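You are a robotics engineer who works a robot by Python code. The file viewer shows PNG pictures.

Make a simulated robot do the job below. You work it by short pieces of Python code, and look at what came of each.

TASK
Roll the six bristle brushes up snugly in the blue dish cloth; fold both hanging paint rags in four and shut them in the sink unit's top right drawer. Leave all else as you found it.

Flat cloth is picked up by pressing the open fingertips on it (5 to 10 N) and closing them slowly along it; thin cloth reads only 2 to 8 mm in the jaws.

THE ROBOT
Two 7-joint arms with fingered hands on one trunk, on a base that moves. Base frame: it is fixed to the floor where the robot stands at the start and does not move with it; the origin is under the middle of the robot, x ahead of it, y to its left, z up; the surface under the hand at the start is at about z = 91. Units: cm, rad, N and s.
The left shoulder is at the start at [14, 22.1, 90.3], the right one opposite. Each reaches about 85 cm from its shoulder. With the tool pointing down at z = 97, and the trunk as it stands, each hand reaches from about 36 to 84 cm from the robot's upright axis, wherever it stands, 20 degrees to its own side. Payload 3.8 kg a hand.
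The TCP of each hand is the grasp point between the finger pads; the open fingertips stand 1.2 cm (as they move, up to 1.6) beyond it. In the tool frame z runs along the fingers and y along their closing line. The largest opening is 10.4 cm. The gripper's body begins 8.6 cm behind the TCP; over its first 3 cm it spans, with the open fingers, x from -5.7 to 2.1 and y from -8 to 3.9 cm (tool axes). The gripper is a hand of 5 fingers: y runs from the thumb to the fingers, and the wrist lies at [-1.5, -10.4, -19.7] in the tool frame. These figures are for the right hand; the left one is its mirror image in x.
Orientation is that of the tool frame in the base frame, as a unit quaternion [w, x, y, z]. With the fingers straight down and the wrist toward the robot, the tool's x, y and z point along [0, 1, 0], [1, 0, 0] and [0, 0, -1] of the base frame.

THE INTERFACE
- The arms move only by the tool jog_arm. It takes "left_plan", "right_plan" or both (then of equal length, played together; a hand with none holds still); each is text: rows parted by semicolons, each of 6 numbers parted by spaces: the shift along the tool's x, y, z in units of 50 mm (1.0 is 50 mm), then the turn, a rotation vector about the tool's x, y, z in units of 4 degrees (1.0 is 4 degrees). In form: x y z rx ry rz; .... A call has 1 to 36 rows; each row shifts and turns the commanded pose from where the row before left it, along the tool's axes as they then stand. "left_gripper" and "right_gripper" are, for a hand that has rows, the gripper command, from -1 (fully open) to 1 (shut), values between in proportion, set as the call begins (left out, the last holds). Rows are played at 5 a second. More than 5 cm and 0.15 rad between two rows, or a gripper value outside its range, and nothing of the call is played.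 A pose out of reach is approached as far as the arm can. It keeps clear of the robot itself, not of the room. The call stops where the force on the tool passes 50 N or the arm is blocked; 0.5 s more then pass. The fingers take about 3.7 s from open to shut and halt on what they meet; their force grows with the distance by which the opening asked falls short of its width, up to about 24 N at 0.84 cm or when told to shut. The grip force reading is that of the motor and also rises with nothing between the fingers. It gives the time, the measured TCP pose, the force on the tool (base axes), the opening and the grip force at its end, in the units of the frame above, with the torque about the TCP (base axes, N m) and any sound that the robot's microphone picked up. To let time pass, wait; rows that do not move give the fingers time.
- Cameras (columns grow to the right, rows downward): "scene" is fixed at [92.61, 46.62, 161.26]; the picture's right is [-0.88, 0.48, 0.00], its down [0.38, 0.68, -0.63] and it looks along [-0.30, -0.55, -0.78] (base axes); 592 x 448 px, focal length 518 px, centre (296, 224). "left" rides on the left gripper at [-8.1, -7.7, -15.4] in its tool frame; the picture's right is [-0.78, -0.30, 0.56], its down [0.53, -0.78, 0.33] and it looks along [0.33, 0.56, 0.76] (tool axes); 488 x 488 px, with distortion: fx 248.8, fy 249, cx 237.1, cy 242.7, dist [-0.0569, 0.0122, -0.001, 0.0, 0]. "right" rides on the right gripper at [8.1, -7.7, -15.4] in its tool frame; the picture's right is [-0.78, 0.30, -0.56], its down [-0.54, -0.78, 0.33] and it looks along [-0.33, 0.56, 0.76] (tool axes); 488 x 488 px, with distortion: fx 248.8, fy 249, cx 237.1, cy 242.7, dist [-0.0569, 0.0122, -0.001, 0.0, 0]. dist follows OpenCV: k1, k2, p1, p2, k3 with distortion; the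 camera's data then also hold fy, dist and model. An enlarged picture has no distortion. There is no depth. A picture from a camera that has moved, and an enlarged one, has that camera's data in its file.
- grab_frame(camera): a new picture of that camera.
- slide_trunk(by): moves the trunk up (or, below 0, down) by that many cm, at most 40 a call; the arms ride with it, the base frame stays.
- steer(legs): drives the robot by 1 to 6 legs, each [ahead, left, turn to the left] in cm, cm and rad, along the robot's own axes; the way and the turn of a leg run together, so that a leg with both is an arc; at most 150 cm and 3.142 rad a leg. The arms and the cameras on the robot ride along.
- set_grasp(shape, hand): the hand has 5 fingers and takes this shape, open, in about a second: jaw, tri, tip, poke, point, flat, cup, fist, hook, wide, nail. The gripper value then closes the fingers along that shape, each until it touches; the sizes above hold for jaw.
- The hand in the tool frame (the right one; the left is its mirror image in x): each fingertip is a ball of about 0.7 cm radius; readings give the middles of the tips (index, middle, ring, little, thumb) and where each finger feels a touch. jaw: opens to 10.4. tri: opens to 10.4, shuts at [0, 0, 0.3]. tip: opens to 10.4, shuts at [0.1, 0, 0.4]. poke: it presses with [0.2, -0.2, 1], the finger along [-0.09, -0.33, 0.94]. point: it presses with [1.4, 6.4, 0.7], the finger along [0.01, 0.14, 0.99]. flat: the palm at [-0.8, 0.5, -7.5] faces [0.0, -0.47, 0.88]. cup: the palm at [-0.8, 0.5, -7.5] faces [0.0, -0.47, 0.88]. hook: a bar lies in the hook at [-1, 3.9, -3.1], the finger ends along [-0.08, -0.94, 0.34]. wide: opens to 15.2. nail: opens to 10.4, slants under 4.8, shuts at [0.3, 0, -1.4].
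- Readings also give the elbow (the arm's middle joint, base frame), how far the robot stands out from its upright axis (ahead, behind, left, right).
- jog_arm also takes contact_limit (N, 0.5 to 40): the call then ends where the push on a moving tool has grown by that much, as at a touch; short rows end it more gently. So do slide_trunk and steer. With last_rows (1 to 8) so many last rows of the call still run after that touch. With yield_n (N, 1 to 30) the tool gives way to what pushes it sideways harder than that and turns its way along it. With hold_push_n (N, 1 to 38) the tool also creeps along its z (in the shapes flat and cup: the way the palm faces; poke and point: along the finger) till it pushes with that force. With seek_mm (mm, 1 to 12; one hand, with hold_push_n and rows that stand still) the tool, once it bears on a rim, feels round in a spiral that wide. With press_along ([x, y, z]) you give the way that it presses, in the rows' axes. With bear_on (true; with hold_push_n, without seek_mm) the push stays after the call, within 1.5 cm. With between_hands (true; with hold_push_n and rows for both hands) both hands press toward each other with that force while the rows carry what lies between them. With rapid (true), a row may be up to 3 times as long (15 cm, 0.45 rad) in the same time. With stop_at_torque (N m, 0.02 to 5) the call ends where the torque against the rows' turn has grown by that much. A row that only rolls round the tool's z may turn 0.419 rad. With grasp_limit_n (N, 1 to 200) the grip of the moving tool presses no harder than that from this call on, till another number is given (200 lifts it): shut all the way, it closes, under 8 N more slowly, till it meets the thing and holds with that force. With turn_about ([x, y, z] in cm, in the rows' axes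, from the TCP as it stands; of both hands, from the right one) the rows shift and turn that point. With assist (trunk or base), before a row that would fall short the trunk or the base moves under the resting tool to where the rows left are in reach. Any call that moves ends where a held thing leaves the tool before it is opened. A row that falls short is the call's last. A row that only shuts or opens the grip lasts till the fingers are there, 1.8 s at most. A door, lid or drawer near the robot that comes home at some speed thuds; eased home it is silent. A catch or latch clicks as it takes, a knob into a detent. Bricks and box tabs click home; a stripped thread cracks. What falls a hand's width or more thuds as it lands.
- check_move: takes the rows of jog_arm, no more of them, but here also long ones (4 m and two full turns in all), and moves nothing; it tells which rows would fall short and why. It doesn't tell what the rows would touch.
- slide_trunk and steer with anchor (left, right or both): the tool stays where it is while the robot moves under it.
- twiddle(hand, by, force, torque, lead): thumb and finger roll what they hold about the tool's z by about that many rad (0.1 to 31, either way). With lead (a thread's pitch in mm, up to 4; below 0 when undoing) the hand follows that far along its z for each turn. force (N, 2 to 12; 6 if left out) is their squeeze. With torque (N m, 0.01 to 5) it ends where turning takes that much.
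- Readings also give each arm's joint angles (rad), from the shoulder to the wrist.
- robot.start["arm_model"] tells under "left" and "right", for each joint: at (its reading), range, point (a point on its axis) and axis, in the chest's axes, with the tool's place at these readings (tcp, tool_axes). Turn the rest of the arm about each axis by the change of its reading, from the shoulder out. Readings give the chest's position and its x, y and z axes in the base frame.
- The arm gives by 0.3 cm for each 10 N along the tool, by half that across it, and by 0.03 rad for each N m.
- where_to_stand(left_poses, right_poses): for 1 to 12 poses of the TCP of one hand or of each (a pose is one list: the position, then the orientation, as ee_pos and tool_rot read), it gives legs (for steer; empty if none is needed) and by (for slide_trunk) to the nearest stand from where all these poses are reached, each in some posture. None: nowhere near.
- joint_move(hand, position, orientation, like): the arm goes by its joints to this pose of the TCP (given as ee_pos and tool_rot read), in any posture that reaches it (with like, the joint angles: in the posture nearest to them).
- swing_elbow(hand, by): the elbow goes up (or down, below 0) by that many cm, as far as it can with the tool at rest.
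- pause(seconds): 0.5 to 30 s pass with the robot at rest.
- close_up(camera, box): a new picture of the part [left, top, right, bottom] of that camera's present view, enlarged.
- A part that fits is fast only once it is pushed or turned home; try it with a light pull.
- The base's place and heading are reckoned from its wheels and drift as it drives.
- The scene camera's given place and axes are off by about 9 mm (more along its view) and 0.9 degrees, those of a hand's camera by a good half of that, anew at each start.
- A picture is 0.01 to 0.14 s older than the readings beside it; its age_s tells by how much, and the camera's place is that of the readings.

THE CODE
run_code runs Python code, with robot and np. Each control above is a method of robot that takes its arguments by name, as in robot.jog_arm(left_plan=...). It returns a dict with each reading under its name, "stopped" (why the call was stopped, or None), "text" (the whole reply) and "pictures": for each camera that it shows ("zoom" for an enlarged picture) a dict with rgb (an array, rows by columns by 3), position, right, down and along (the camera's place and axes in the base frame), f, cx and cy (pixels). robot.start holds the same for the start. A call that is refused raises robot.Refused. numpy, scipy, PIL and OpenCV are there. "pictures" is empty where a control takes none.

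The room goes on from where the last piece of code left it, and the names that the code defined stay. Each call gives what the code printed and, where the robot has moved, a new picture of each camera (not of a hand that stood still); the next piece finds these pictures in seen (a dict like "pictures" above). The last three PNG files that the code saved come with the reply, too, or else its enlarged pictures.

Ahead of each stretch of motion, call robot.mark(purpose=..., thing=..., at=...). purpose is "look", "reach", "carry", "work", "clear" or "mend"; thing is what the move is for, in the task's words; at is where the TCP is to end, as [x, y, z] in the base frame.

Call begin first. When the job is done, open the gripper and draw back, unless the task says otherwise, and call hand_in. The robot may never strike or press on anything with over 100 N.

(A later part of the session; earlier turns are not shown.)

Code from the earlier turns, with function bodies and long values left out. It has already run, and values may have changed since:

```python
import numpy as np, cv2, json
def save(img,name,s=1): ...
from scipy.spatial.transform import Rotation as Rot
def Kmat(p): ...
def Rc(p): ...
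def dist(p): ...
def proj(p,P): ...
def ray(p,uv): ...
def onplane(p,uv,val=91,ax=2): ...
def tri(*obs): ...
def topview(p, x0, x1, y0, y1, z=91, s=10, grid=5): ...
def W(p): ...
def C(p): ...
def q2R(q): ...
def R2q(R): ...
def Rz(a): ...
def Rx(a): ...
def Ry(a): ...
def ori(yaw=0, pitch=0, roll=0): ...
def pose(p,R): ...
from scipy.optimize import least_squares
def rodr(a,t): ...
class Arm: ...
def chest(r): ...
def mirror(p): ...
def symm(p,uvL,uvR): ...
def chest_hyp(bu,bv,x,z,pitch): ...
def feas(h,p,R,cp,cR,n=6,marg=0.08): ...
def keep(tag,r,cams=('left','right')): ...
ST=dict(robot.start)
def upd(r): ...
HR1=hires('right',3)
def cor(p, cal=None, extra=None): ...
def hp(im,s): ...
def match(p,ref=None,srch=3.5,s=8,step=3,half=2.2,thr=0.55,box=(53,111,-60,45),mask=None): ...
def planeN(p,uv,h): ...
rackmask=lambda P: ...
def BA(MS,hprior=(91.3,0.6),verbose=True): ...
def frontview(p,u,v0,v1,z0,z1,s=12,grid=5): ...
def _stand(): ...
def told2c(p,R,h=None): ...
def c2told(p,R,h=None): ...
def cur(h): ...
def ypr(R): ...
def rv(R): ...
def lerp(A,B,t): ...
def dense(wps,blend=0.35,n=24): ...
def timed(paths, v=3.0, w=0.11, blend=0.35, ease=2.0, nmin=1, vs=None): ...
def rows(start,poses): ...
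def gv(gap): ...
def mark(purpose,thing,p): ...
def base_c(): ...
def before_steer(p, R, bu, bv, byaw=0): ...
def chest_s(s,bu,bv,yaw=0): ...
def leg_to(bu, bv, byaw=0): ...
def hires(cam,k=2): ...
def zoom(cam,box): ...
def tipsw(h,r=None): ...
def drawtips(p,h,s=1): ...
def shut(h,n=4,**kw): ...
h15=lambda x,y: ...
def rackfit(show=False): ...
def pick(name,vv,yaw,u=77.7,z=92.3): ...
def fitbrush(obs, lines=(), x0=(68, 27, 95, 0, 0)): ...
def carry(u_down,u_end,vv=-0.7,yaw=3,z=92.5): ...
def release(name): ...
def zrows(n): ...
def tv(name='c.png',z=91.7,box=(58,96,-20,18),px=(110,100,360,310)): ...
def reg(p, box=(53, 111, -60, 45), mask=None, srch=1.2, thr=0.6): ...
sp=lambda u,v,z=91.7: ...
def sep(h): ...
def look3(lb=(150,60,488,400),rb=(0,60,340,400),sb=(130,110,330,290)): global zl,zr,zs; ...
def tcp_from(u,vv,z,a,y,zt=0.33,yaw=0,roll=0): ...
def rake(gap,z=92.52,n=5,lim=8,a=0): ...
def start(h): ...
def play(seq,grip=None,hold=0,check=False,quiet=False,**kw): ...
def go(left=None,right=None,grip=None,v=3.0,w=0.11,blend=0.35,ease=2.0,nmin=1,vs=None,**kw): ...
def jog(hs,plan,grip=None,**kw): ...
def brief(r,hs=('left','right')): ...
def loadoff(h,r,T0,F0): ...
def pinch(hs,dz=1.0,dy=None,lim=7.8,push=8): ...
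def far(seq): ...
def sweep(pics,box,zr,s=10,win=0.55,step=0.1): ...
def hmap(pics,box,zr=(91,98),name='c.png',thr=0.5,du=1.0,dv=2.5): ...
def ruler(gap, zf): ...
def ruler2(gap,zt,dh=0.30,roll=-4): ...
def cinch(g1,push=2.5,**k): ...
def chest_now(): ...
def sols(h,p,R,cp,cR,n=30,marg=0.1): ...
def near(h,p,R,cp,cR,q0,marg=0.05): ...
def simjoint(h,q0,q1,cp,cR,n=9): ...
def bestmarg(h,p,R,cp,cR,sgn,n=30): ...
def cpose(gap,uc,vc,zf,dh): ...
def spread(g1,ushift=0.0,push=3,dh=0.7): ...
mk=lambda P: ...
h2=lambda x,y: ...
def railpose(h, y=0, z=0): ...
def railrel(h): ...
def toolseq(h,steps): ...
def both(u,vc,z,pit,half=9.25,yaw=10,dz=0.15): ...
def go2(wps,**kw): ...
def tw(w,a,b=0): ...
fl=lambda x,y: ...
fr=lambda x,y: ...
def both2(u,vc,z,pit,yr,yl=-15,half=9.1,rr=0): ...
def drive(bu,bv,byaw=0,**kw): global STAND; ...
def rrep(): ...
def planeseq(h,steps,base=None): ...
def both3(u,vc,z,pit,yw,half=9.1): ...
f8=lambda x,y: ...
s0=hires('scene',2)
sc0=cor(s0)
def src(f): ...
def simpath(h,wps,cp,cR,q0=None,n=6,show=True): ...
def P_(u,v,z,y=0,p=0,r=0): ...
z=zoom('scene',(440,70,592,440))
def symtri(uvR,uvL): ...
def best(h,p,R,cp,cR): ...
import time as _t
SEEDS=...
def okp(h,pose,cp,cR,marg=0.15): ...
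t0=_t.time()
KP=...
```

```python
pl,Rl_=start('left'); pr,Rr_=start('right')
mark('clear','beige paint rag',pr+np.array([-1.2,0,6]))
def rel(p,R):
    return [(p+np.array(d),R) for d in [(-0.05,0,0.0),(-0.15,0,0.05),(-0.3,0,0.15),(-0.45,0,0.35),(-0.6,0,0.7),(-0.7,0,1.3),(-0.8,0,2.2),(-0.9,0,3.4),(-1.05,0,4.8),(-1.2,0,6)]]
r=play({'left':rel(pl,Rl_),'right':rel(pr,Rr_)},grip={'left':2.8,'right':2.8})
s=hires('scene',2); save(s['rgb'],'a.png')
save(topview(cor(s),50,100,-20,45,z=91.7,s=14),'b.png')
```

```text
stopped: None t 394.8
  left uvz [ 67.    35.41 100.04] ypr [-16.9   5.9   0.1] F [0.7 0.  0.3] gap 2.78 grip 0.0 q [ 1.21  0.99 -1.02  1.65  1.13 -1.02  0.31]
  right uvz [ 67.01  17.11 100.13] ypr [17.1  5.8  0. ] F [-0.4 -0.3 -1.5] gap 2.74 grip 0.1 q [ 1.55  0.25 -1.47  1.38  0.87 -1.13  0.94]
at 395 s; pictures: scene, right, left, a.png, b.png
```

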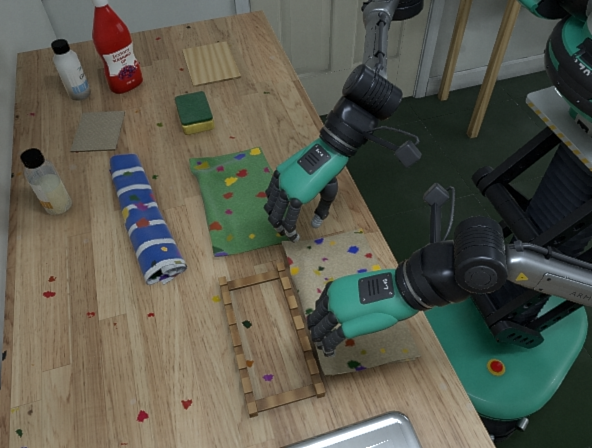

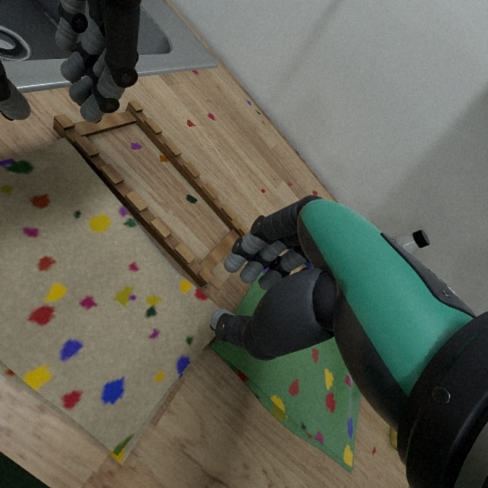

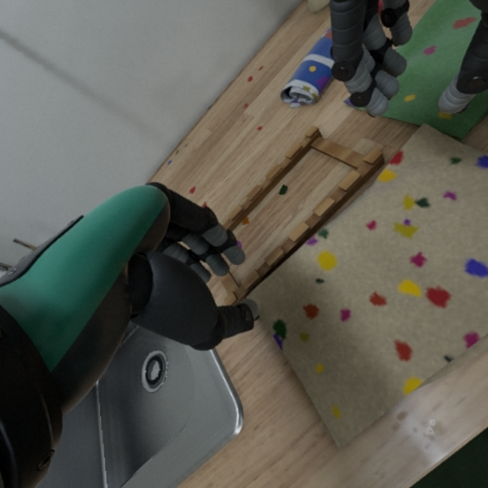

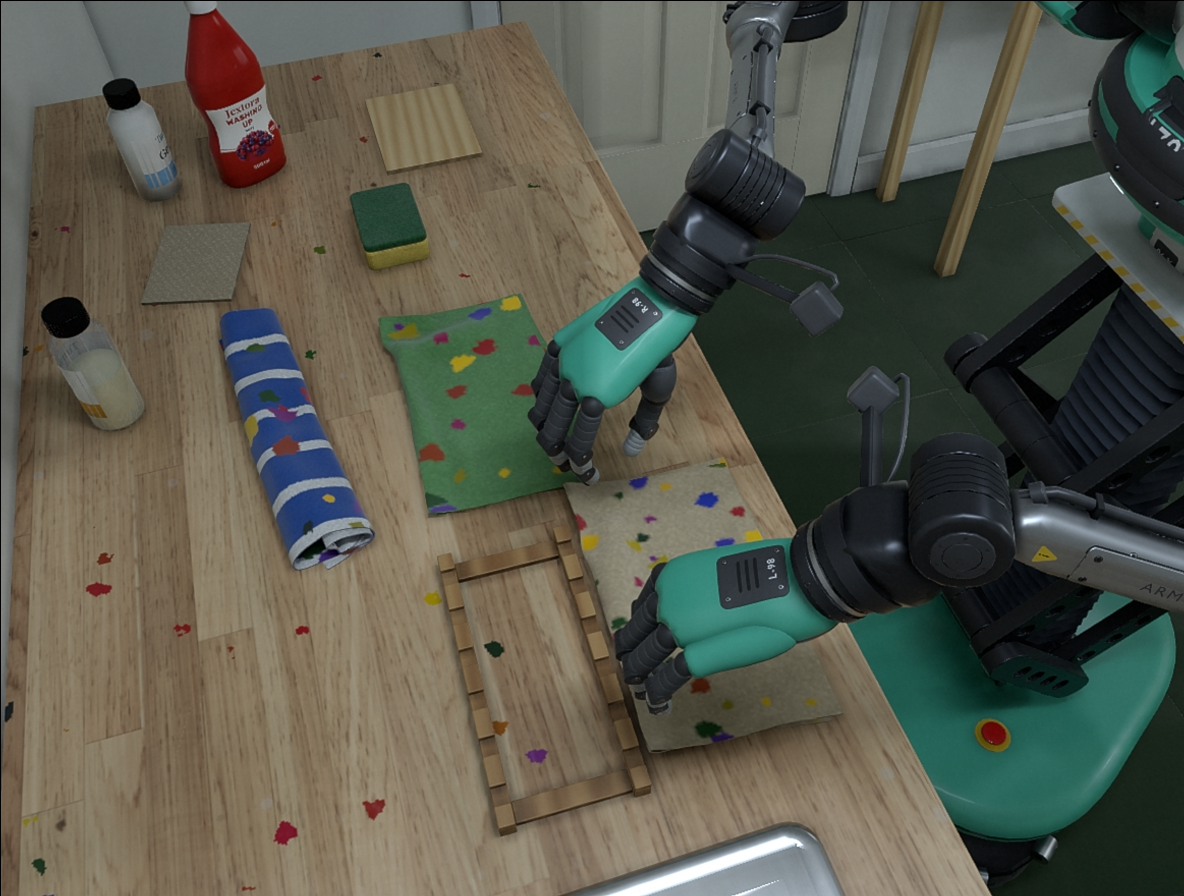

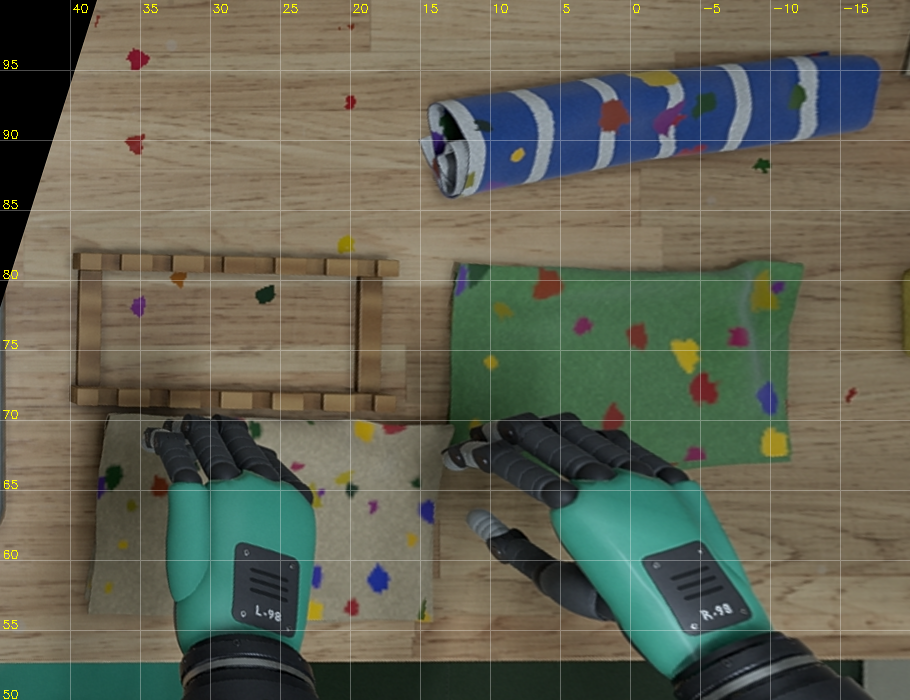

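```python
cp,cR=chest_now()
W1=[P_(59,-8,100,25,12),P_(46,-34,96,20,25),P_(38,-36,84.5,0,45)]
q=simpath('right',[cur('right')]+W1,cp,cR)
cp2,cR2=chest_s(25,13,12,0)
for pit in (40,50):
  print('pit',pit)
  q2=simpath('right',[P_(44.8,-34.1,84.5,0,45),P_(52.7,-34,81,0,pit),P_(40,-34,81,0,pit),P_(28.7,-34,81,0,pit),P_(25.5,-34.5,83.5,0,pit),P_(28,-37,93,15,35),P_(46,-35,97,55,15),P_(66,-10,98,85,3),P_(73.5,0.5,92.5,90,0),P_(72,0,106,90,0),P_(60,-25,106,90,0),P_(43,-52,100,90,0),P_(43,-54,87,90,0),P_(43,-43,78,90,0),P_(43,-41,95,90,0),P_(56,-15,98,90,0),P_(63,26,96,90,0),P_(62,26,106,90,0),P_(58,-10,106,90,0),P_(43,-35,100,90,0),P_(43,-37,87,90,0),P_(43,-26,78,90,0)],cp2,cR2,q0=q)
print('left'); simpath('left',[cur('left'),P_(50,50,103,-40,10)],cp,cR)
```

```text
[ 59.  -8. 100.] [25. 12.  0.] q [ 1.45  1.2  -1.44  2.06  1.04 -0.8   0.6 ] err 0.01 marg 0.46 j3 el [ 23. -38. 118.] wr [ 47. -15. 117.]
[ 46. -34.  96.] [20. 25.  0.] q [ 1.69  2.07 -1.92  2.06  2.31 -0.38 -1.04] err 0.01 marg 0.46 j3 el [ -2. -39. 119.] wr [ 30. -41. 109.]
[ 38.  -36.   84.5] [-0. 45.  0.] q [ 2.12  2.52 -2.5   1.98  2.81 -0.31 -1.96] err 3.32 marg 0.05 j1 el [ -9. -31. 108.] wr [ 19. -40.  94.]
pit 40
[ 52.7 -34.   81. ] [-0. 40.  0.] q [ 2.38  2.52 -2.52  1.9   1.99 -0.37 -1.18] err 5.29 marg 0.05 j1 el [  1. -29. 103.] wr [ 31. -39.  95.]
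[ 40. -34.  81.] [-0. 40.  0.] q [ 2.03  2.52 -2.52  1.95  2.81 -0.35 -1.97] err 4.52 marg 0.05 j1 el [ -4. -29. 110.] wr [ 23. -38.  92.]
[ 28.7 -34.   81. ] [-0. 40.  0.] q [ 1.78  2.52 -2.41  1.87  2.81 -0.64 -1.94] err 8.43 marg 0.05 j1 el [ -5. -29. 115.] wr [ 15. -42.  93.]
[ 25.5 -34.5  83.5] [-0. 40.  0.] q [ 1.71  2.52 -2.33  1.81  2.81 -0.79 -1.91] err 9.92 marg 0.05 j1 el [ -6. -29. 117.] wr [ 13. -45.  95.]
[ 28. -37.  93.] [15. 35.  0.] q [ 1.64  2.52 -2.05  1.81  2.81 -1.06 -1.8 ] err 9.27 marg 0.05 j1 el [ -6. -29. 119.] wr [ 15. -50. 103.]
[ 46. -35.  97.] [55. 15.  0.] q [ 1.36  1.97 -1.57  1.74  2.6  -1.1  -1.57] err 3.33 marg 0.26 j4 el [  9. -38. 122.] wr [ 39. -48. 113.]
[ 66. -10.  98.] [85.  3.  0.] q [ 1.46  0.96 -1.36  1.4   2.08 -1.27 -1.15] err 0.01 marg 0.74 j5 el [ 35. -32. 117.] wr [ 66. -22. 117.]
[73.5  0.5 92.5] [90. -0.  0.] q [ 1.46  0.45 -1.42  0.86  2.01 -1.28 -1.28] err 0.01 marg 0.73 j5 el [ 44. -20. 115.] wr [ 75. -10. 112.]
[ 72.   0. 106.] [90. -0.  0.] q [ 1.66  0.53 -1.38  1.01  2.04 -1.43 -1.09] err 0.00 marg 0.57 j5 el [ 43. -22. 121.] wr [ 73. -10. 126.]
[ 60. -25. 106.] [90. -0.  0.] q [ 1.59  1.23 -1.32  1.37  2.15 -1.64 -1.36] err 0.01 marg 0.37 j5 el [ 29. -37. 120.] wr [ 61. -35. 126.]
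[ 43. -52. 100.] [90. -0.  0.] q [ 1.75  1.51 -1.68  0.82  2.11 -1.96 -2.17] err 0.02 marg 0.05 j5 el [ 21. -39. 120.] wr [ 44. -62. 120.]
[ 43. -54.  87.] [90. -0.  0.] q [ 1.27  1.15 -1.83  0.19  2.49 -1.86 -2.59] err 0.13 marg 0.15 j5 el [ 30. -36. 114.] wr [ 44. -64. 107.]
[ 43. -43.  78.] [90. -0.  0.] q [ 1.24  1.46 -1.87  1.09  2.49 -1.31 -2.31] err 0.01 marg 0.37 j4 el [ 22. -39. 117.] wr [ 44. -53.  98.]
[ 43. -41.  95.] [90. -0.  0.] q [ 1.5   1.75 -1.59  1.46  2.23 -1.6  -1.91] err 0.00 marg 0.40 j5 el [ 14. -39. 120.] wr [ 44. -51. 115.]
[ 56. -15.  98.] [90. -0.  0.] q [ 1.56  1.31 -1.52  1.78  2.14 -1.26 -1.21] err 0.00 marg 0.73 j4 el [ 27. -38. 119.] wr [ 57. -25. 118.]
[63. 26. 96.] [90. -0.  0.] q [ 1.59  0.15 -1.6   1.2   1.89 -0.96 -0.64] err 0.02 marg 0.55 j1 el [ 46. -12. 118.] wr [ 65.  16. 116.]
[ 62.  26. 106.] [90. -0.  0.] q [ 1.75  0.17 -1.52  1.25  1.95 -1.09 -0.55] err 0.00 marg 0.57 j1 el [ 46. -12. 123.] wr [ 64.  16. 126.]
[ 58. -10. 106.] [90. -0.  0.] q [ 1.67  1.17 -1.43  1.75  2.14 -1.36 -1.  ] err 0.01 marg 0.64 j5 el [ 31. -36. 121.] wr [ 59. -20. 126.]
[ 43. -35. 100.] [90. -0.  0.] q [ 1.56  1.82 -1.5   1.72  2.23 -1.61 -1.67] err 0.00 marg 0.40 j5 el [ 12. -39. 121.] wr [ 44. -45. 120.]
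[ 43. -37.  87.] [90. -0.  0.] q [ 1.44  1.71 -1.76  1.55  2.27 -1.34 -1.95] err 0.00 marg 0.60 j4 el [ 15. -39. 120.] wr [ 44. -47. 107.]
[ 43. -26.  78.] [90. -0.  0.] q [ 1.33  1.58 -1.91  1.75  2.25 -0.93 -1.86] err 0.00 marg 0.61 j4 el [ 19. -39. 118.] wr [ 44. -36.  98.]
pit 50
[ 52.7 -34.   81. ] [-0. 50.  0.] q [ 2.35  2.52 -2.52  1.86  2.44 -0.39 -1.63] err 6.96 marg 0.05 j1 el [  1. -29. 104.] wr [ 30. -40.  94.]
[ 40. -34.  81.] [-0. 50.  0.] q [ 2.11  2.52 -2.52  1.83  2.81 -0.54 -2.  ] err 6.62 marg 0.05 j1 el [ -3. -29. 108.] wr [ 23. -41.  91.]
[ 28.7 -34.   81. ] [-0. 50.  0.] q [ 1.98  2.52 -2.46  1.62  2.81 -0.96 -2.03] err 10.60 marg 0.05 j1 el [ -4. -29. 111.] wr [ 15. -46.  90.]
[ 25.5 -34.5  83.5] [-0. 50.  0.] q [ 1.96  2.52 -2.4   1.53  2.81 -1.15 -2.02] err 11.80 marg 0.05 j1 el [ -4. -29. 111.] wr [ 12. -49.  91.]
[ 28. -37.  93.] [15. 35.  0.] q [ 1.64  2.52 -2.05  1.81  2.81 -1.06 -1.8 ] err 10.79 marg 0.05 j1 el [ -6. -29. 119.] wr [ 15. -50. 103.]
[ 46. -35.  97.] [55. 15.  0.] q [ 1.36  1.97 -1.57  1.74  2.6  -1.1  -1.57] err 3.33 marg 0.26 j4 el [  9. -38. 122.] wr [ 39. -48. 113.]
[ 66. -10.  98.] [85.  3.  0.] q [ 1.46  0.96 -1.36  1.4   2.08 -1.27 -1.15] err 0.01 marg 0.74 j5 el [ 35. -32. 117.] wr [ 66. -22. 117.]
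[73.5  0.5 92.5] [90. -0.  0.] q [ 1.46  0.45 -1.42  0.86  2.01 -1.28 -1.28] err 0.01 marg 0.73 j5 el [ 44. -20. 115.] wr [ 75. -10. 112.]
[ 72.   0. 106.] [90. -0.  0.] q [ 1.66  0.53 -1.38  1.01  2.04 -1.43 -1.09] err 0.00 marg 0.57 j5 el [ 43. -22. 121.] wr [ 73. -10. 126.]
[ 60. -25. 106.] [90. -0.  0.] q [ 1.59  1.23 -1.32  1.37  2.15 -1.64 -1.36] err 0.01 marg 0.37 j5 el [ 29. -37. 120.] wr [ 61. -35. 126.]
[ 43. -52. 100.] [90. -0.  0.] q [ 1.75  1.51 -1.68  0.82  2.11 -1.96 -2.17] err 0.02 marg 0.05 j5 el [ 21. -39. 120.] wr [ 44. -62. 120.]
[ 43. -54.  87.] [90. -0.  0.] q [ 1.27  1.15 -1.83  0.19  2.49 -1.86 -2.59] err 0.13 marg 0.15 j5 el [ 30. -36. 114.] wr [ 44. -64. 107.]
[ 43. -43.  78.] [90. -0.  0.] q [ 1.24  1.46 -1.87  1.09  2.49 -1.31 -2.31] err 0.01 marg 0.37 j4 el [ 22. -39. 117.] wr [ 44. -53.  98.]
[ 43. -41.  95.] [90. -0.  0.] q [ 1.5   1.75 -1.59  1.46  2.23 -1.6  -1.91] err 0.00 marg 0.40 j5 el [ 14. -39. 120.] wr [ 44. -51. 115.]
[ 56. -15.  98.] [90. -0.  0.] q [ 1.56  1.31 -1.52  1.78  2.14 -1.26 -1.21] err 0.00 marg 0.73 j4 el [ 27. -38. 119.] wr [ 57. -25. 118.]
[63. 26. 96.] [90. -0.  0.] q [ 1.59  0.15 -1.6   1.2   1.89 -0.96 -0.64] err 0.02 marg 0.55 j1 el [ 46. -12. 118.] wr [ 65.  16. 116.]
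[ 62.  26. 106.] [90. -0.  0.] q [ 1.75  0.17 -1.52  1.25  1.95 -1.09 -0.55] err 0.00 marg 0.57 j1 el [ 46. -12. 123.] wr [ 64.  16. 126.]
[ 58. -10. 106.] [90. -0.  0.] q [ 1.67  1.17 -1.43  1.75  2.14 -1.36 -1.  ] err 0.01 marg 0.64 j5 el [ 31. -36. 121.] wr [ 59. -20. 126.]
[ 43. -35. 100.] [90. -0.  0.] q [ 1.56  1.82 -1.5   1.72  2.23 -1.61 -1.67] err 0.00 marg 0.40 j5 el [ 12. -39. 121.] wr [ 44. -45. 120.]
[ 43. -37.  87.] [90. -0.  0.] q [ 1.44  1.71 -1.76  1.55  2.27 -1.34 -1.95] err 0.00 marg 0.60 j4 el [ 15. -39. 120.] wr [ 44. -47. 107.]
[ 43. -26.  78.] [90. -0.  0.] q [ 1.33  1.58 -1.91  1.75  2.25 -0.93 -1.86] err 0.00 marg 0.61 j4 el [ 19. -39. 118.] wr [ 44. -36.  98.]
left
[ 50.  50. 103.] [-40.  10.   0.] q [ 0.99  1.78 -0.99  1.88  2.24 -0.82 -0.82] err 0.01 marg 0.62 j4 el [  8.  61. 124.] wr [ 40.  60. 121.]
at 395 s; pictures: none, as the robot has not moved
```

```python
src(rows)
def chk(h,wps,n=2):
    seq=[];A=start(h)
    for B in wps:
        for t in np.linspace(0,1,n+1)[1:]: seq.append(lerp(A,B,t))
        A=B
    play({h:seq},check=True)
OFFD=np.array([6.8,1.9,0])
def O_(u,v,z,y=0,p=0,r=0): return (np.array([u,v,z],float)-OFFD,ori(y,p,r))
for pit in (35,45):
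    print('== pitch',pit)
    chk('right',[P_(60,-2,100,0,22),P_(48,-25,95,-8,38),P_(38,-36,84.5,0,pit),O_(52.7,-34,81,0,pit),O_(28.7,-34,81,0,pit),O_(25.5,-34.5,83.5,0,pit),O_(30,-36,93,0,pit),O_(52,-30,96,0,30),O_(66,-12,98,45,5),O_(73.5,0.5,92.5,90,0),O_(72,0,106,90,0),O_(60,-25,106,90,0),O_(43,-48,100,90,0),O_(43,-50,87,90,0),O_(43,-39,78,90,0)])
```

```text
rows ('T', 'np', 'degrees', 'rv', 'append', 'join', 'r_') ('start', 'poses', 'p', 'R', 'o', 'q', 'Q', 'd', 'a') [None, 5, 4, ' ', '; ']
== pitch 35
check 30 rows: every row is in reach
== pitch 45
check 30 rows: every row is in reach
at 395 s; pictures: scene
```

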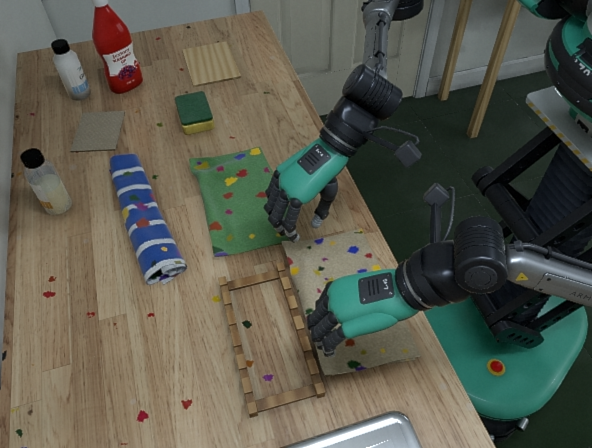

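```python
mark('reach','top right drawer',np.array([44.8,-34.1,84.5]))
Lp_=lerp(start('left'),P_(47,48,103,-30,8),0.4); Lp2_=lerp(start('left'),P_(47,48,103,-30,8),0.8)
r=go2([{'left':Lp_,'right':P_(60,-2,100,0,22)},{'left':Lp2_,'right':P_(47,-25,96,-8,38)},{'left':P_(47,48,103,-30,8),'right':P_(38,-36,84.5,0,50)}],grip={'right':4.5},v=3.5,w=0.12)
if not r['stopped']:
    drive(13,12,0)
zr=hires('right',2); save(zr['rgb'],'a.png')
```

```text
stopped: None t 399.5
  left uvz [ 47.02  48.05 103.09] ypr [-29.8   8.    0.1] F [1.2 0.  0.4] gap 2.78 grip 0.1 q [ 1.13  1.92 -1.11  2.12  2.   -0.7  -0.44]
  right uvz [ 37.94 -36.04  84.6 ] ypr [-0.  50.2  0. ] F [-0.1  0.2 -0.6] gap 4.22 grip 0.2 q [ 0.96  1.75 -2.16  1.92 -1.6  -1.23  2.93]
leg [6.76, 1.93, -0.0022]
stopped: None t 401.1
  left uvz [ 53.91  49.99 102.95] ypr [-29.8   8.    0. ] F [1.3 0.2 0.4] gap 2.78 grip 0.0 q [ 1.13  1.91 -1.11  2.12  2.   -0.71 -0.44]
  right uvz [ 44.82 -34.01  84.54] ypr [ 0.  49.9 -0.1] F [ 0.   0.  -0.6] gap 4.22 grip 0.1 q [ 0.96  1.75 -2.16  1.92 -1.6  -1.23  2.93]
base [13.17 11.76  0.  ] [ 0.4 -0.   0. ]
at 401 s; pictures: scene, right, left, a.png
```

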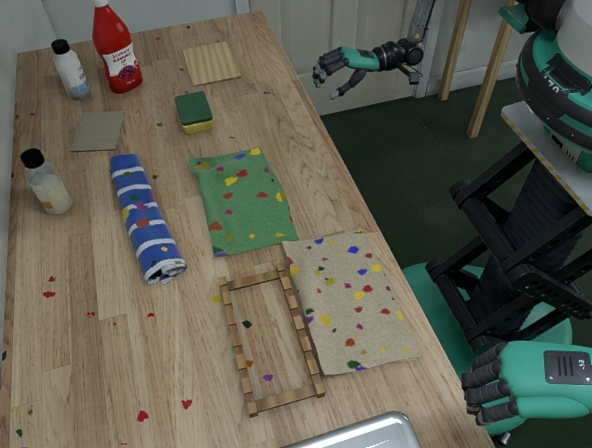

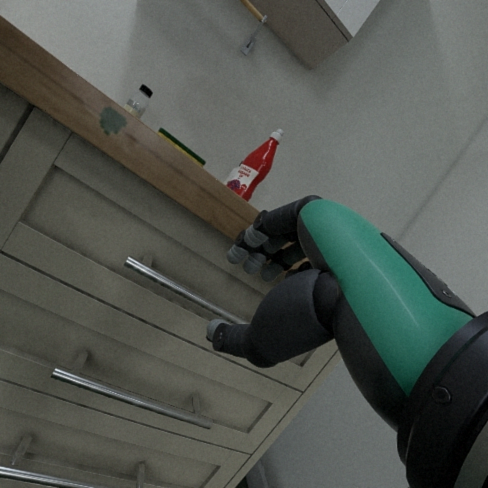

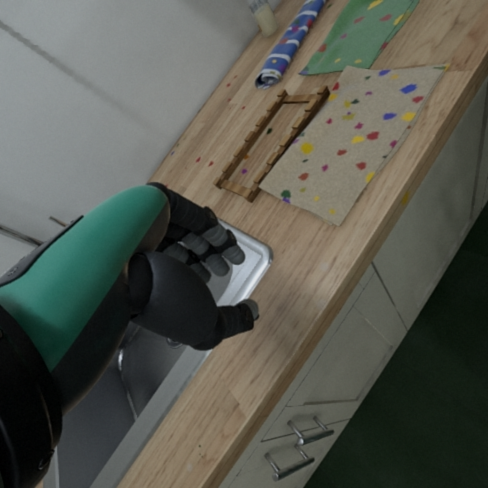

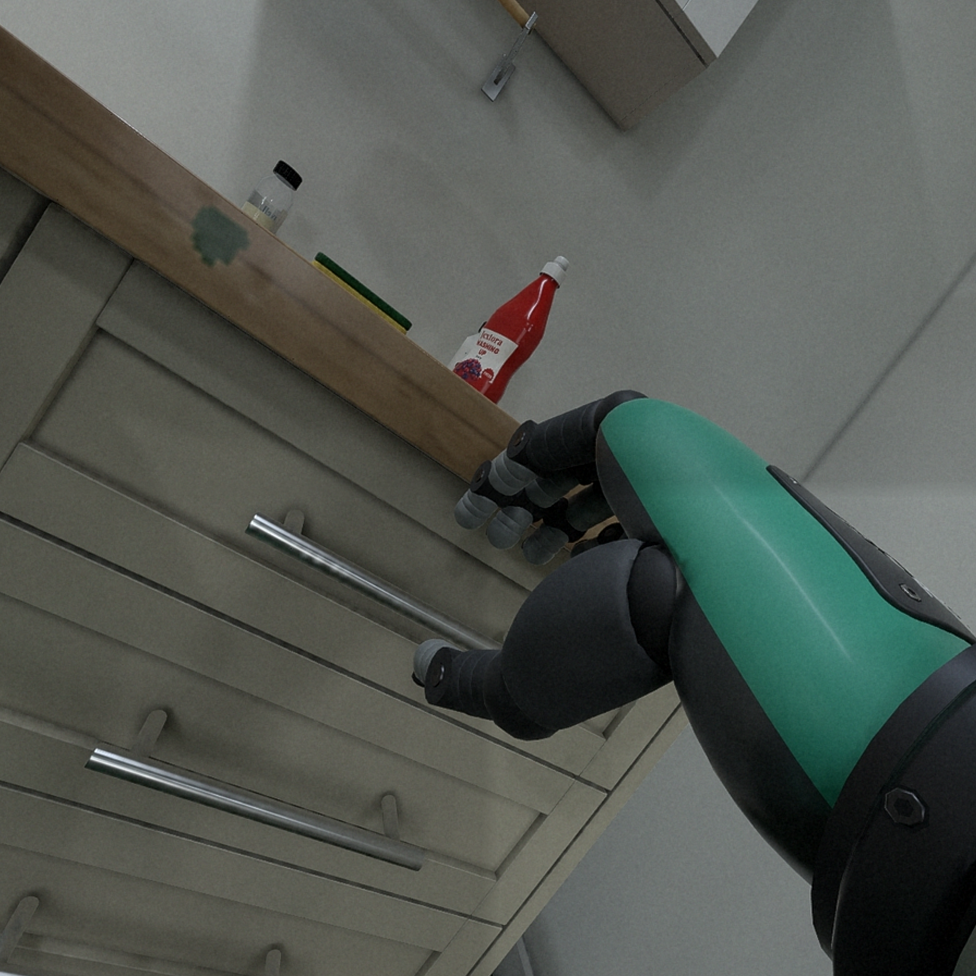

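```python
DZ=cor(zr); H1c=cor(HR1); print(DZ['position'])
save(HR1['rgb'][1100:1340,340:680],'a.png',4)
print('top L',tri((DZ,(252,523)),(H1c,(478,1189))))
print('2nd L',tri((DZ,(93,760)),(H1c,(431,1172))))
print('2nd R',tri((DZ,(420,862)),(H1c,(577,1268))))
for u in (52.6,):
    for uv in [(0,25),(500,405),(0,168),(470,480)]: print('edge',uv,np.round(onplane(DZ,uv,u,0),1))
for u in (52,52.5,53,53.5):
    print(u,[np.round(onplane(DZ,uv,u,0),1) for uv in [(252,523),(480,643),(93,760),(420,862)]])
save(frontview(DZ,55.0,-70,-10,40,92,s=16),'b.png')
```

```text
[ 28.44496217 -25.58014367  88.76558757]
top L (array([ 53.07, -26.66,  79.57]), array([0.15, 0.15]))
2nd L (array([ 52.85, -26.85,  65.11]), array([0.1, 0.1]))
2nd R (array([ 53.19, -46.81,  65.18]), array([0.01, 0.01]))
edge (0, 25) [ 52.6 -10.3  90.9]
edge (500, 405) [ 52.6 -33.   91.2]
edge (0, 168) [ 52.6 -12.3  86.8]
edge (470, 480) [ 52.6 -34.1  87.3]
52 [array([ 52. , -26.5,  79.9]), array([ 52. , -40. ,  80.2]), array([ 52. , -26.7,  65.9]), array([ 52. , -45.8,  66.3])]
52.5 [array([ 52.5, -26.5,  79.7]), array([ 52.5, -40.3,  80. ]), array([ 52.5, -26.7,  65.4]), array([ 52.5, -46.2,  65.8])]
53 [array([ 53. , -26.5,  79.5]), array([ 53. , -40.6,  79.8]), array([ 53. , -26.8,  64.9]), array([ 53. , -46.7,  65.4])]
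53.5 [array([ 53.5, -26.5,  79.4]), array([ 53.5, -40.9,  79.6]), array([ 53.5, -26.8,  64.4]), array([ 53.5, -47.1,  64.9])]
at 401 s; pictures: a.png, b.png
```

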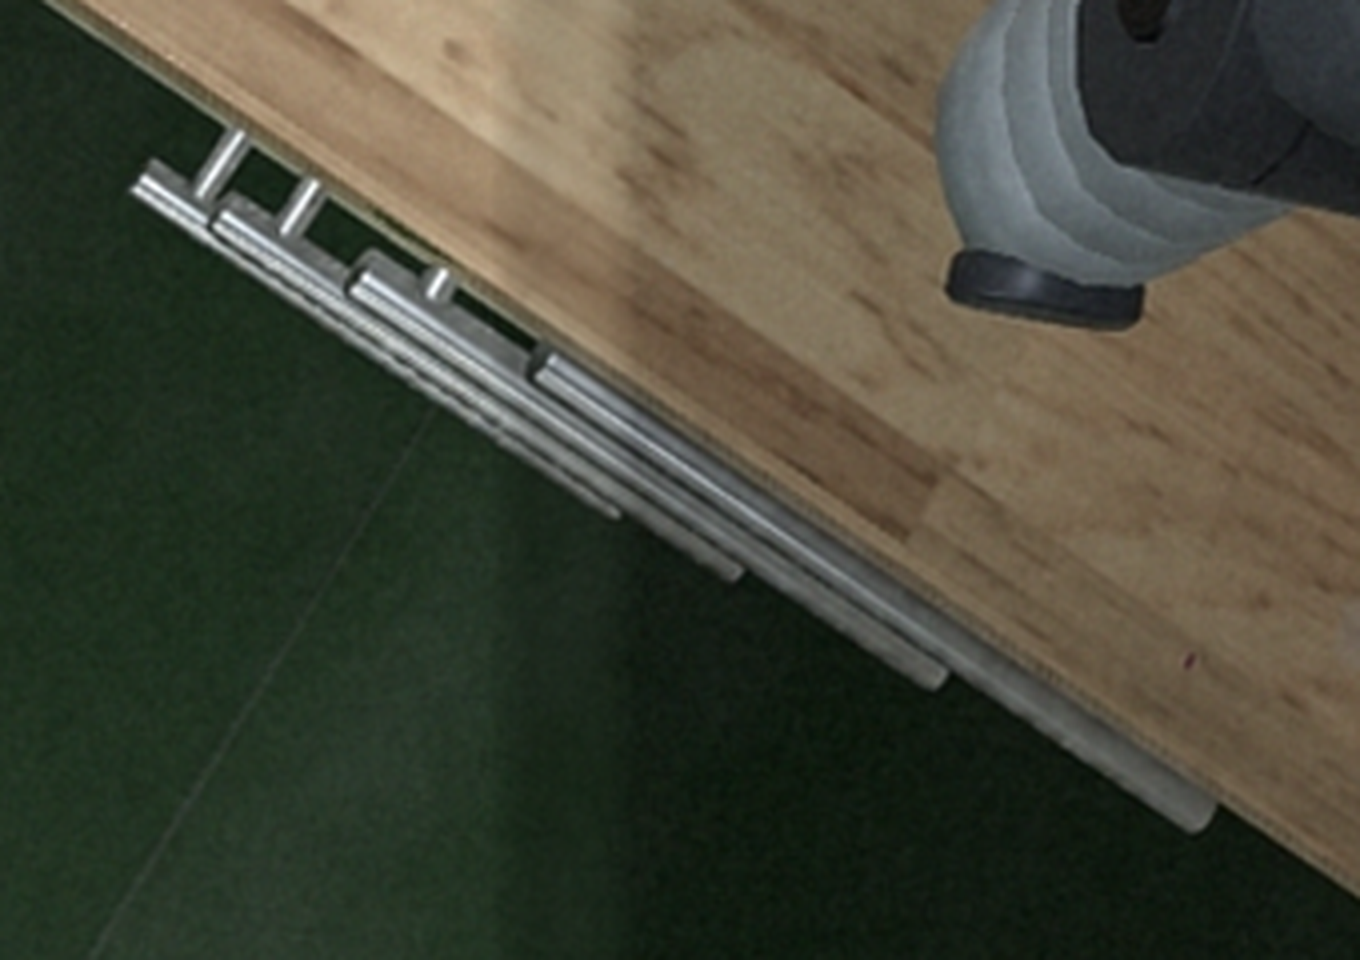

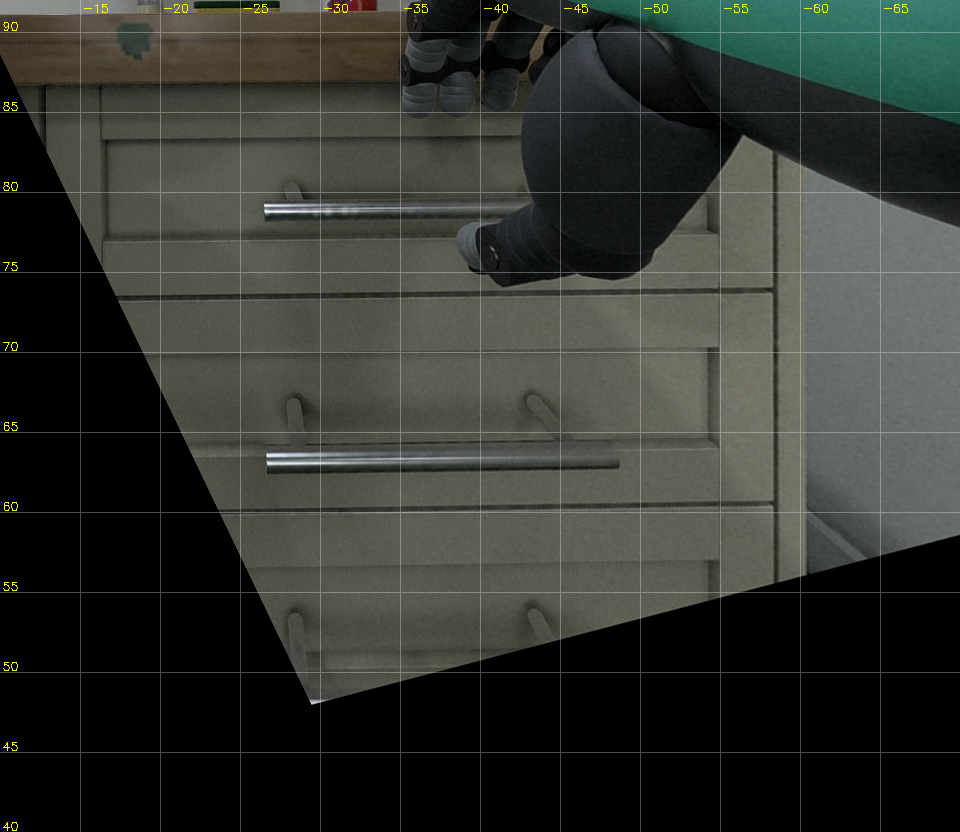

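```python
zs=zoom('scene',(300,20,440,126)); zc=cor(zs)
def sideview(p,vv,u0,u1,z0,z1,s=30):
    uu,zz=np.meshgrid(np.arange(u0,u1,1/s),np.arange(z1,z0,-1/s))
    P=np.stack([uu,np.full_like(uu,vv),zz],-1).reshape(-1,3)
    d=(P-p['position']); x=d@p['right']/(d@p['along'])*p['f']+p['cx']; y=d@p['down']/(d@p['along'])*p['f']+p['cy']
    im=cv2.remap(p['rgb'],x.reshape(uu.shape).astype(np.float32),y.reshape(uu.shape).astype(np.float32),cv2.INTER_LINEAR).copy()
    for u in range(int(np.ceil(u0)),int(u1)):
        if u%2==0:
            X=int((u-u0)*s); cv2.line(im,(X,0),(X,im.shape[0]),(200,200,200),1); cv2.putText(im,str(u),(X+2,12),0,0.45,(255,255,0),1)
    for z in range(int(np.ceil(z0)),int(z1)):
        if z%2==0:
            Y=int((z1-z)*s); cv2.line(im,(0,Y),(im.shape[1],Y),(200,200,200),1); cv2.putText(im,str(z),(2,Y-2),0,0.45,(255,255,0),1)
    return im
save(sideview(zc,-34.0,25,53,78,98),'a.png')
print(np.round(tipsw('right'),1))
for pit in (50,56,62):
    print(pit); chk('right',[P_(50,-35,81.5,0,pit),P_(53.5,-35,79.5,0,pit),P_(29.5,-35,79.5,0,pit),P_(26,-35,82,0,pit),P_(30,-36,93,0,45),P_(52,-30,96,0,30),P_(66,-12,98,45,5),P_(73.5,0.5,92.5,90,0)])
```

```text
[[ 47.  -33.4  86.5]
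 [ 47.1 -35.1  86.6]
 [ 46.8 -36.7  86.9]
 [ 46.  -38.3  87.7]
 [ 43.1 -34.   82. ]]
50
check 16 rows: right hand would fall short: row 10, 11, 12, 16 (row 10: joint 7 at its end (1 is at the shoulder); short by 2.5 cm and 0.017 rad; another posture of the arm reaches the last pose; with assist the robot looks for a place from which the rows are in reach)
56
check 16 rows: right hand would fall short: row 10, 11, 12, 16 (row 10: joint 7 at its end (1 is at the shoulder); short by 2.2 cm and 0.035 rad; another posture of the arm reaches the last pose; with assist the robot looks for a place from which the rows are in reach)
62
check 16 rows: right hand would fall short: row 10, 11, 12, 16 (row 10: joint 7 at its end (1 is at the shoulder); short by 1.9 cm and 0.052 rad; another posture of the arm reaches the last pose; with assist the robot looks for a place from which the rows are in reach)
at 401 s; pictures: scene, a.png
```

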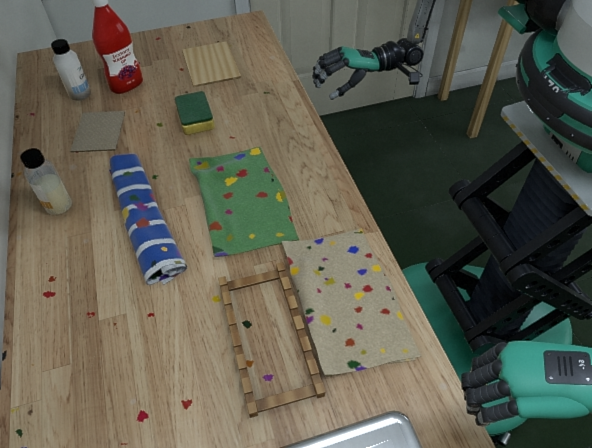

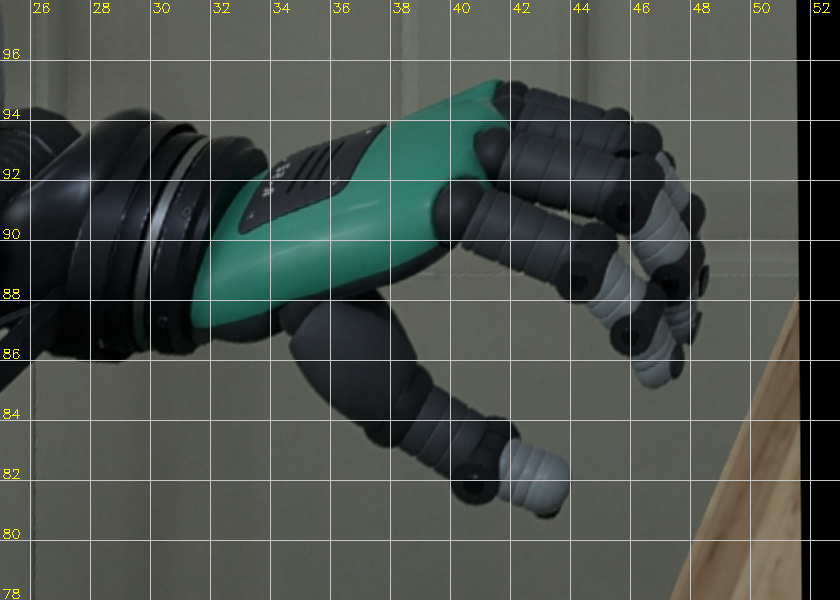

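```python
for pit in (68,72,76):
    print(pit); chk('right',[P_(49,-35,80.5,0,pit),P_(53.3,-35,79.5,0,pit),P_(41,-35,79.5,0,pit),P_(29.3,-35,79.5,0,pit),P_(26,-35,80.5,0,pit)])
for name,tail in {
 'a':[P_(27,-33,91,-10,40),P_(45,-28,96,-10,30),P_(62,-12,98,10,15),P_(70,-4,98,55,4),P_(73.5,0.5,92.5,90,0)],
 'b':[P_(27,-36,91,0,30),P_(45,-33,95,0,20),P_(62,-12,98,20,10),P_(70,-4,98,60,4),P_(73.5,0.5,92.5,90,0)],
 'c':[P_(27,-38,91,15,35),P_(45,-36,95,25,15),P_(62,-16,98,55,6),P_(70,-4,98,80,2),P_(73.5,0.5,92.5,90,0)],
 'd':[P_(27,-33,91,-15,50),P_(45,-28,96,-20,40),P_(62,-14,98,-5,25),P_(70,-4,98,45,8),P_(73.5,0.5,92.5,90,0)]}.items():
    print(name); chk('right',[P_(53.3,-35,79.5,0,68),P_(29.3,-35,79.5,0,68),P_(26,-35,80.5,0,66)]+tail,n=3)
```

```text
68
check 10 rows: right hand would fall short: row 4, 5 (row 4: joint 7 at its end (1 is at the shoulder); short by 2.3 cm and 0.017 rad; another posture of the arm reaches the last pose; with assist the robot looks for a place from which the rows are in reach)
72
check 10 rows: right hand would fall short: row 2, 3, 4, 5, 6, 8, 9, 10 (row 2: joint 7 at its end (1 is at the shoulder); short by 0.5 cm and 0.035 rad; another posture of the arm reaches the last pose; with assist the robot looks for a place from which the rows are in reach)
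76
check 10 rows: right hand would fall short: row 2, 3, 4, 5, 6, 7, 8, 9, 10 (row 2: joint 7 at its end (1 is at the shoulder); short by 0.9 cm and 0.052 rad; another posture of the arm reaches the last pose; with assist the robot looks for a place from which the rows are in reach)
a
check 24 rows: right hand would fall short: row 3, 14, 15, 16, 17, 18, 19, 20, 21, 23, 24 (row 3: joint 7 at its end (1 is at the shoulder); short by 1.8 cm and 0.052 rad; another posture of the arm reaches the last pose; with assist the robot looks for a place from which the rows are in reach)
b
check 24 rows: right hand would fall short: row 3, 12, 13, 14, 15, 16, 23, 24 (row 3: joint 7 at its end (1 is at the shoulder); short by 1.8 cm and 0.052 rad; another posture of the arm reaches the last pose; with assist the robot looks for a place from which the rows are in reach)
c
check 24 rows: right hand would fall short: row 3, 11, 12, 13, 14, 15, 16, 17, 18, 19, 20, 21, 22, 23, 24 (row 3: joint 7 at its end (1 is at the shoulder); short by 1.8 cm and 0.052 rad; another posture of the arm reaches the last pose; with assist the robot looks for a place from which the rows are in reach)
d
check 24 rows: right hand would fall short: row 3, 11, 12, 13, 14, 15, 16, 17, 18, 19, 20, 21 (row 3: joint 7 at its end (1 is at the shoulder); short by 1.8 cm and 0.052 rad; another posture of the arm reaches the last pose; with assist the robot looks for a place from which the rows are in reach)
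at 401 s; pictures: scene
```

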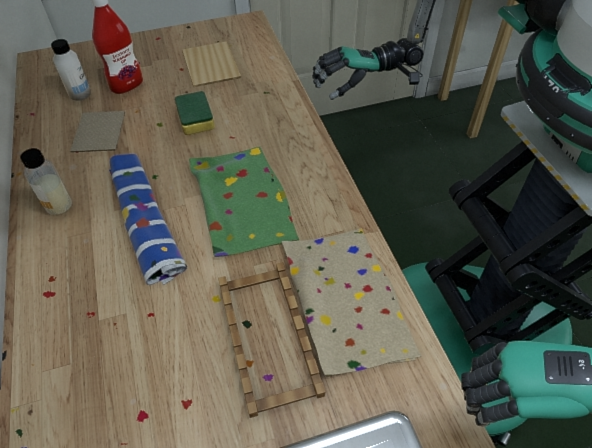

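```python
mark('reach','top right drawer',np.array([53.2,-35.3,79.5]))
r=go(right=[P_(47,-34.8,81.5,0,58),P_(49.8,-35.3,79.9,0,62)],grip={'right':2.8},v=1.2,w=0.05)
zr=hires('right',2); save(zr['rgb'],'b.png')
zs=zoom('scene',(290,30,410,121)); zc=cor(zs)
save(sideview(zc,-36.4,34,56,74,94,s=36),'a.png')
DZ2=cor(zr)
print('top L',tri((DZ,(252,523)),(H1c,(478,1189))))
print(np.round(tipsw('right'),1))
im=zr['rgb'].copy()
for vv in np.arange(-26.7,-47,-2.5):
    x,y=np.ravel(proj(DZ2,np.array([53.0,vv,79.7]))); cv2.circle(im,(int(x),int(y)),3,(255,0,0),-1)
for T in tipsw('right'):
    x,y=np.ravel(proj(DZ2,np.array(T))); cv2.circle(im,(int(x),int(y)),3,(255,255,0),-1)
save(im,'b.png')
```

```text
stopped: None t 403.1
  right uvz [ 49.59 -35.35  79.92] ypr [ 0.1 62.3  0.2] F [-0.2  0.7 -0.5] gap 2.83 grip 0.0 q [ 0.55  1.37 -1.81  1.5  -1.51 -1.51  3.02]
top L (array([ 53.07, -26.66,  79.57]), array([0.15, 0.15]))
[[ 50.9 -34.7  81.5]
 [ 50.9 -36.5  81.6]
 [ 50.6 -38.1  81.9]
 [ 49.6 -39.7  82.6]
 [ 48.9 -35.4  77.9]]
at 403 s; pictures: scene, right, a.png, b.png
```

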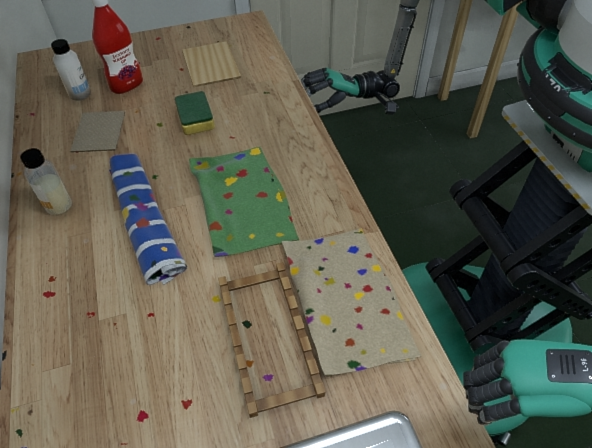

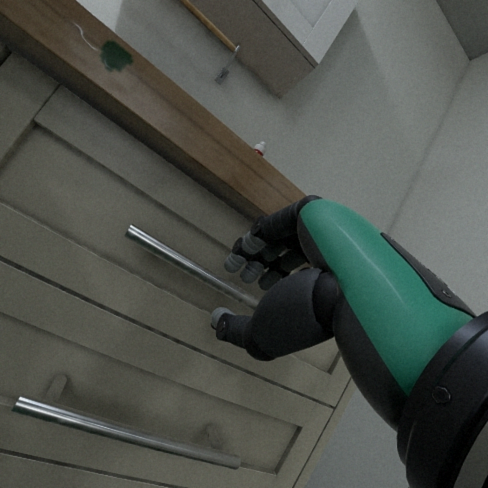

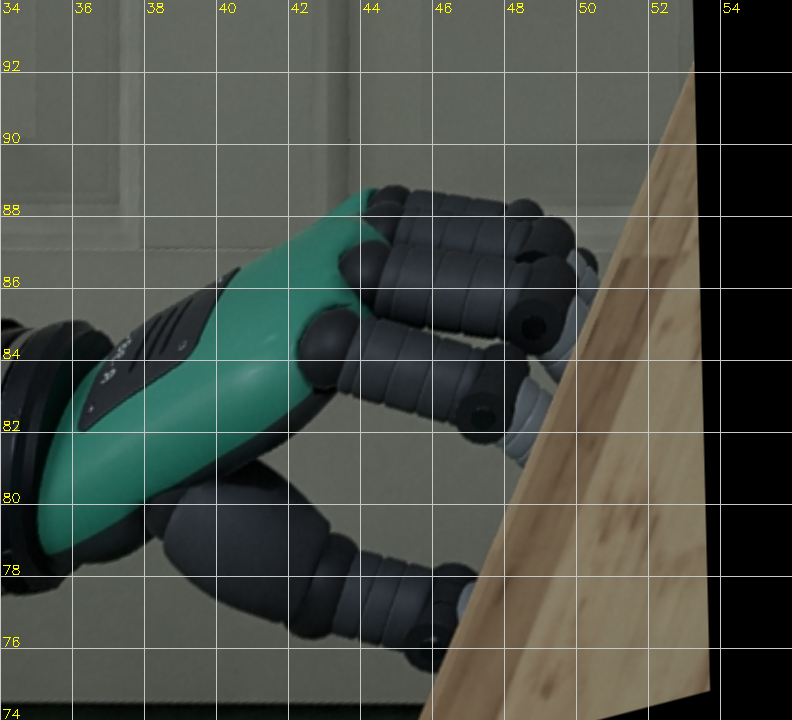

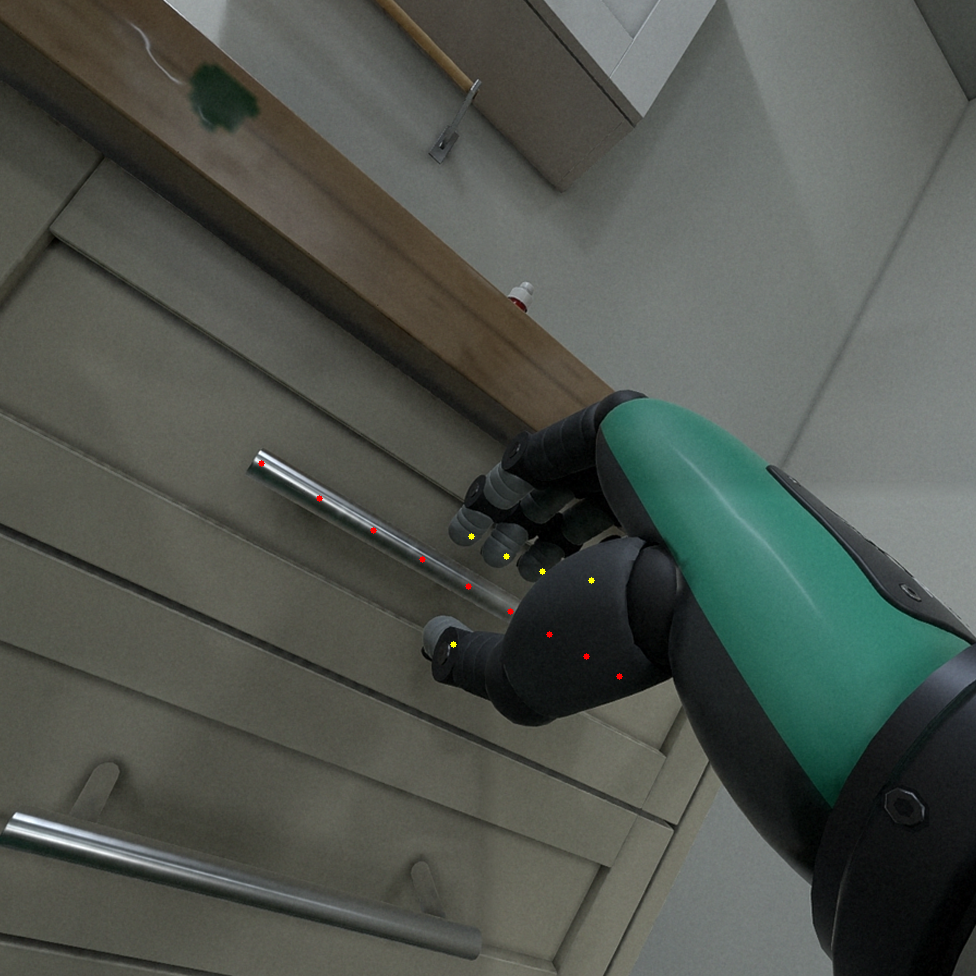

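```python
ax=np.array([0,0.6017,0.7986])
cp,cR=chest_now(); q0=np.array(ST['right_joint angles'])
for a in (-5,0,5):
    Rg_=ori(0,62,0)@Rot.from_rotvec(np.radians(a)*ax).as_matrix()
    print(a,np.round(ypr(Rg_),1),np.round(near('right',np.array([53.2,-35.3,79.7]),Rg_,cp,cR,q0,0.0)[0],2), np.round(Rg_@np.array([-1.1,4.9,-3.2]),2), np.round(Rg_@np.array([-2.8,4.6,-3.4]),2))
    chk('right',[(np.array([53.2,-35.3,79.7]),Rg_),(np.array([45,-35.3,79.7]),Rg_),(np.array([37,-35.3,79.7]),Rg_),(np.array([28,-35.3,79.7]),Rg_),(np.array([25,-35.3,80.5]),Rg_)],n=4)
```

```text
-5 [-0.8 62.  -4.9] [ 0.6   1.33 -1.78  1.46 -1.5  -1.42  2.93] [-0.54 -0.59  5.9 ] [-0.88 -2.29  5.88]
check 20 rows: every row is in reach
0 [-0. 62.  0.] [ 0.31  1.33 -1.43  1.46 -1.57 -1.36  3.  ] [-0.53 -1.1   5.83] [-0.84 -2.8   5.66]
check 20 rows: every row is in reach
5 [ 0.8 62.   4.9] [ 0.12  1.33 -1.2   1.5  -1.57 -1.31  3.  ] [-0.51 -1.6   5.71] [-0.8  -3.29  5.4 ]
check 20 rows: right hand would fall short: row 1, 3, 4 (row 1: joint 7 at its end (1 is at the shoulder); short by 0.9 cm and 0.017 rad; another posture of the arm reaches the last pose; with assist the robot looks for a place from which the rows are in reach)
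at 403 s; pictures: scene
```

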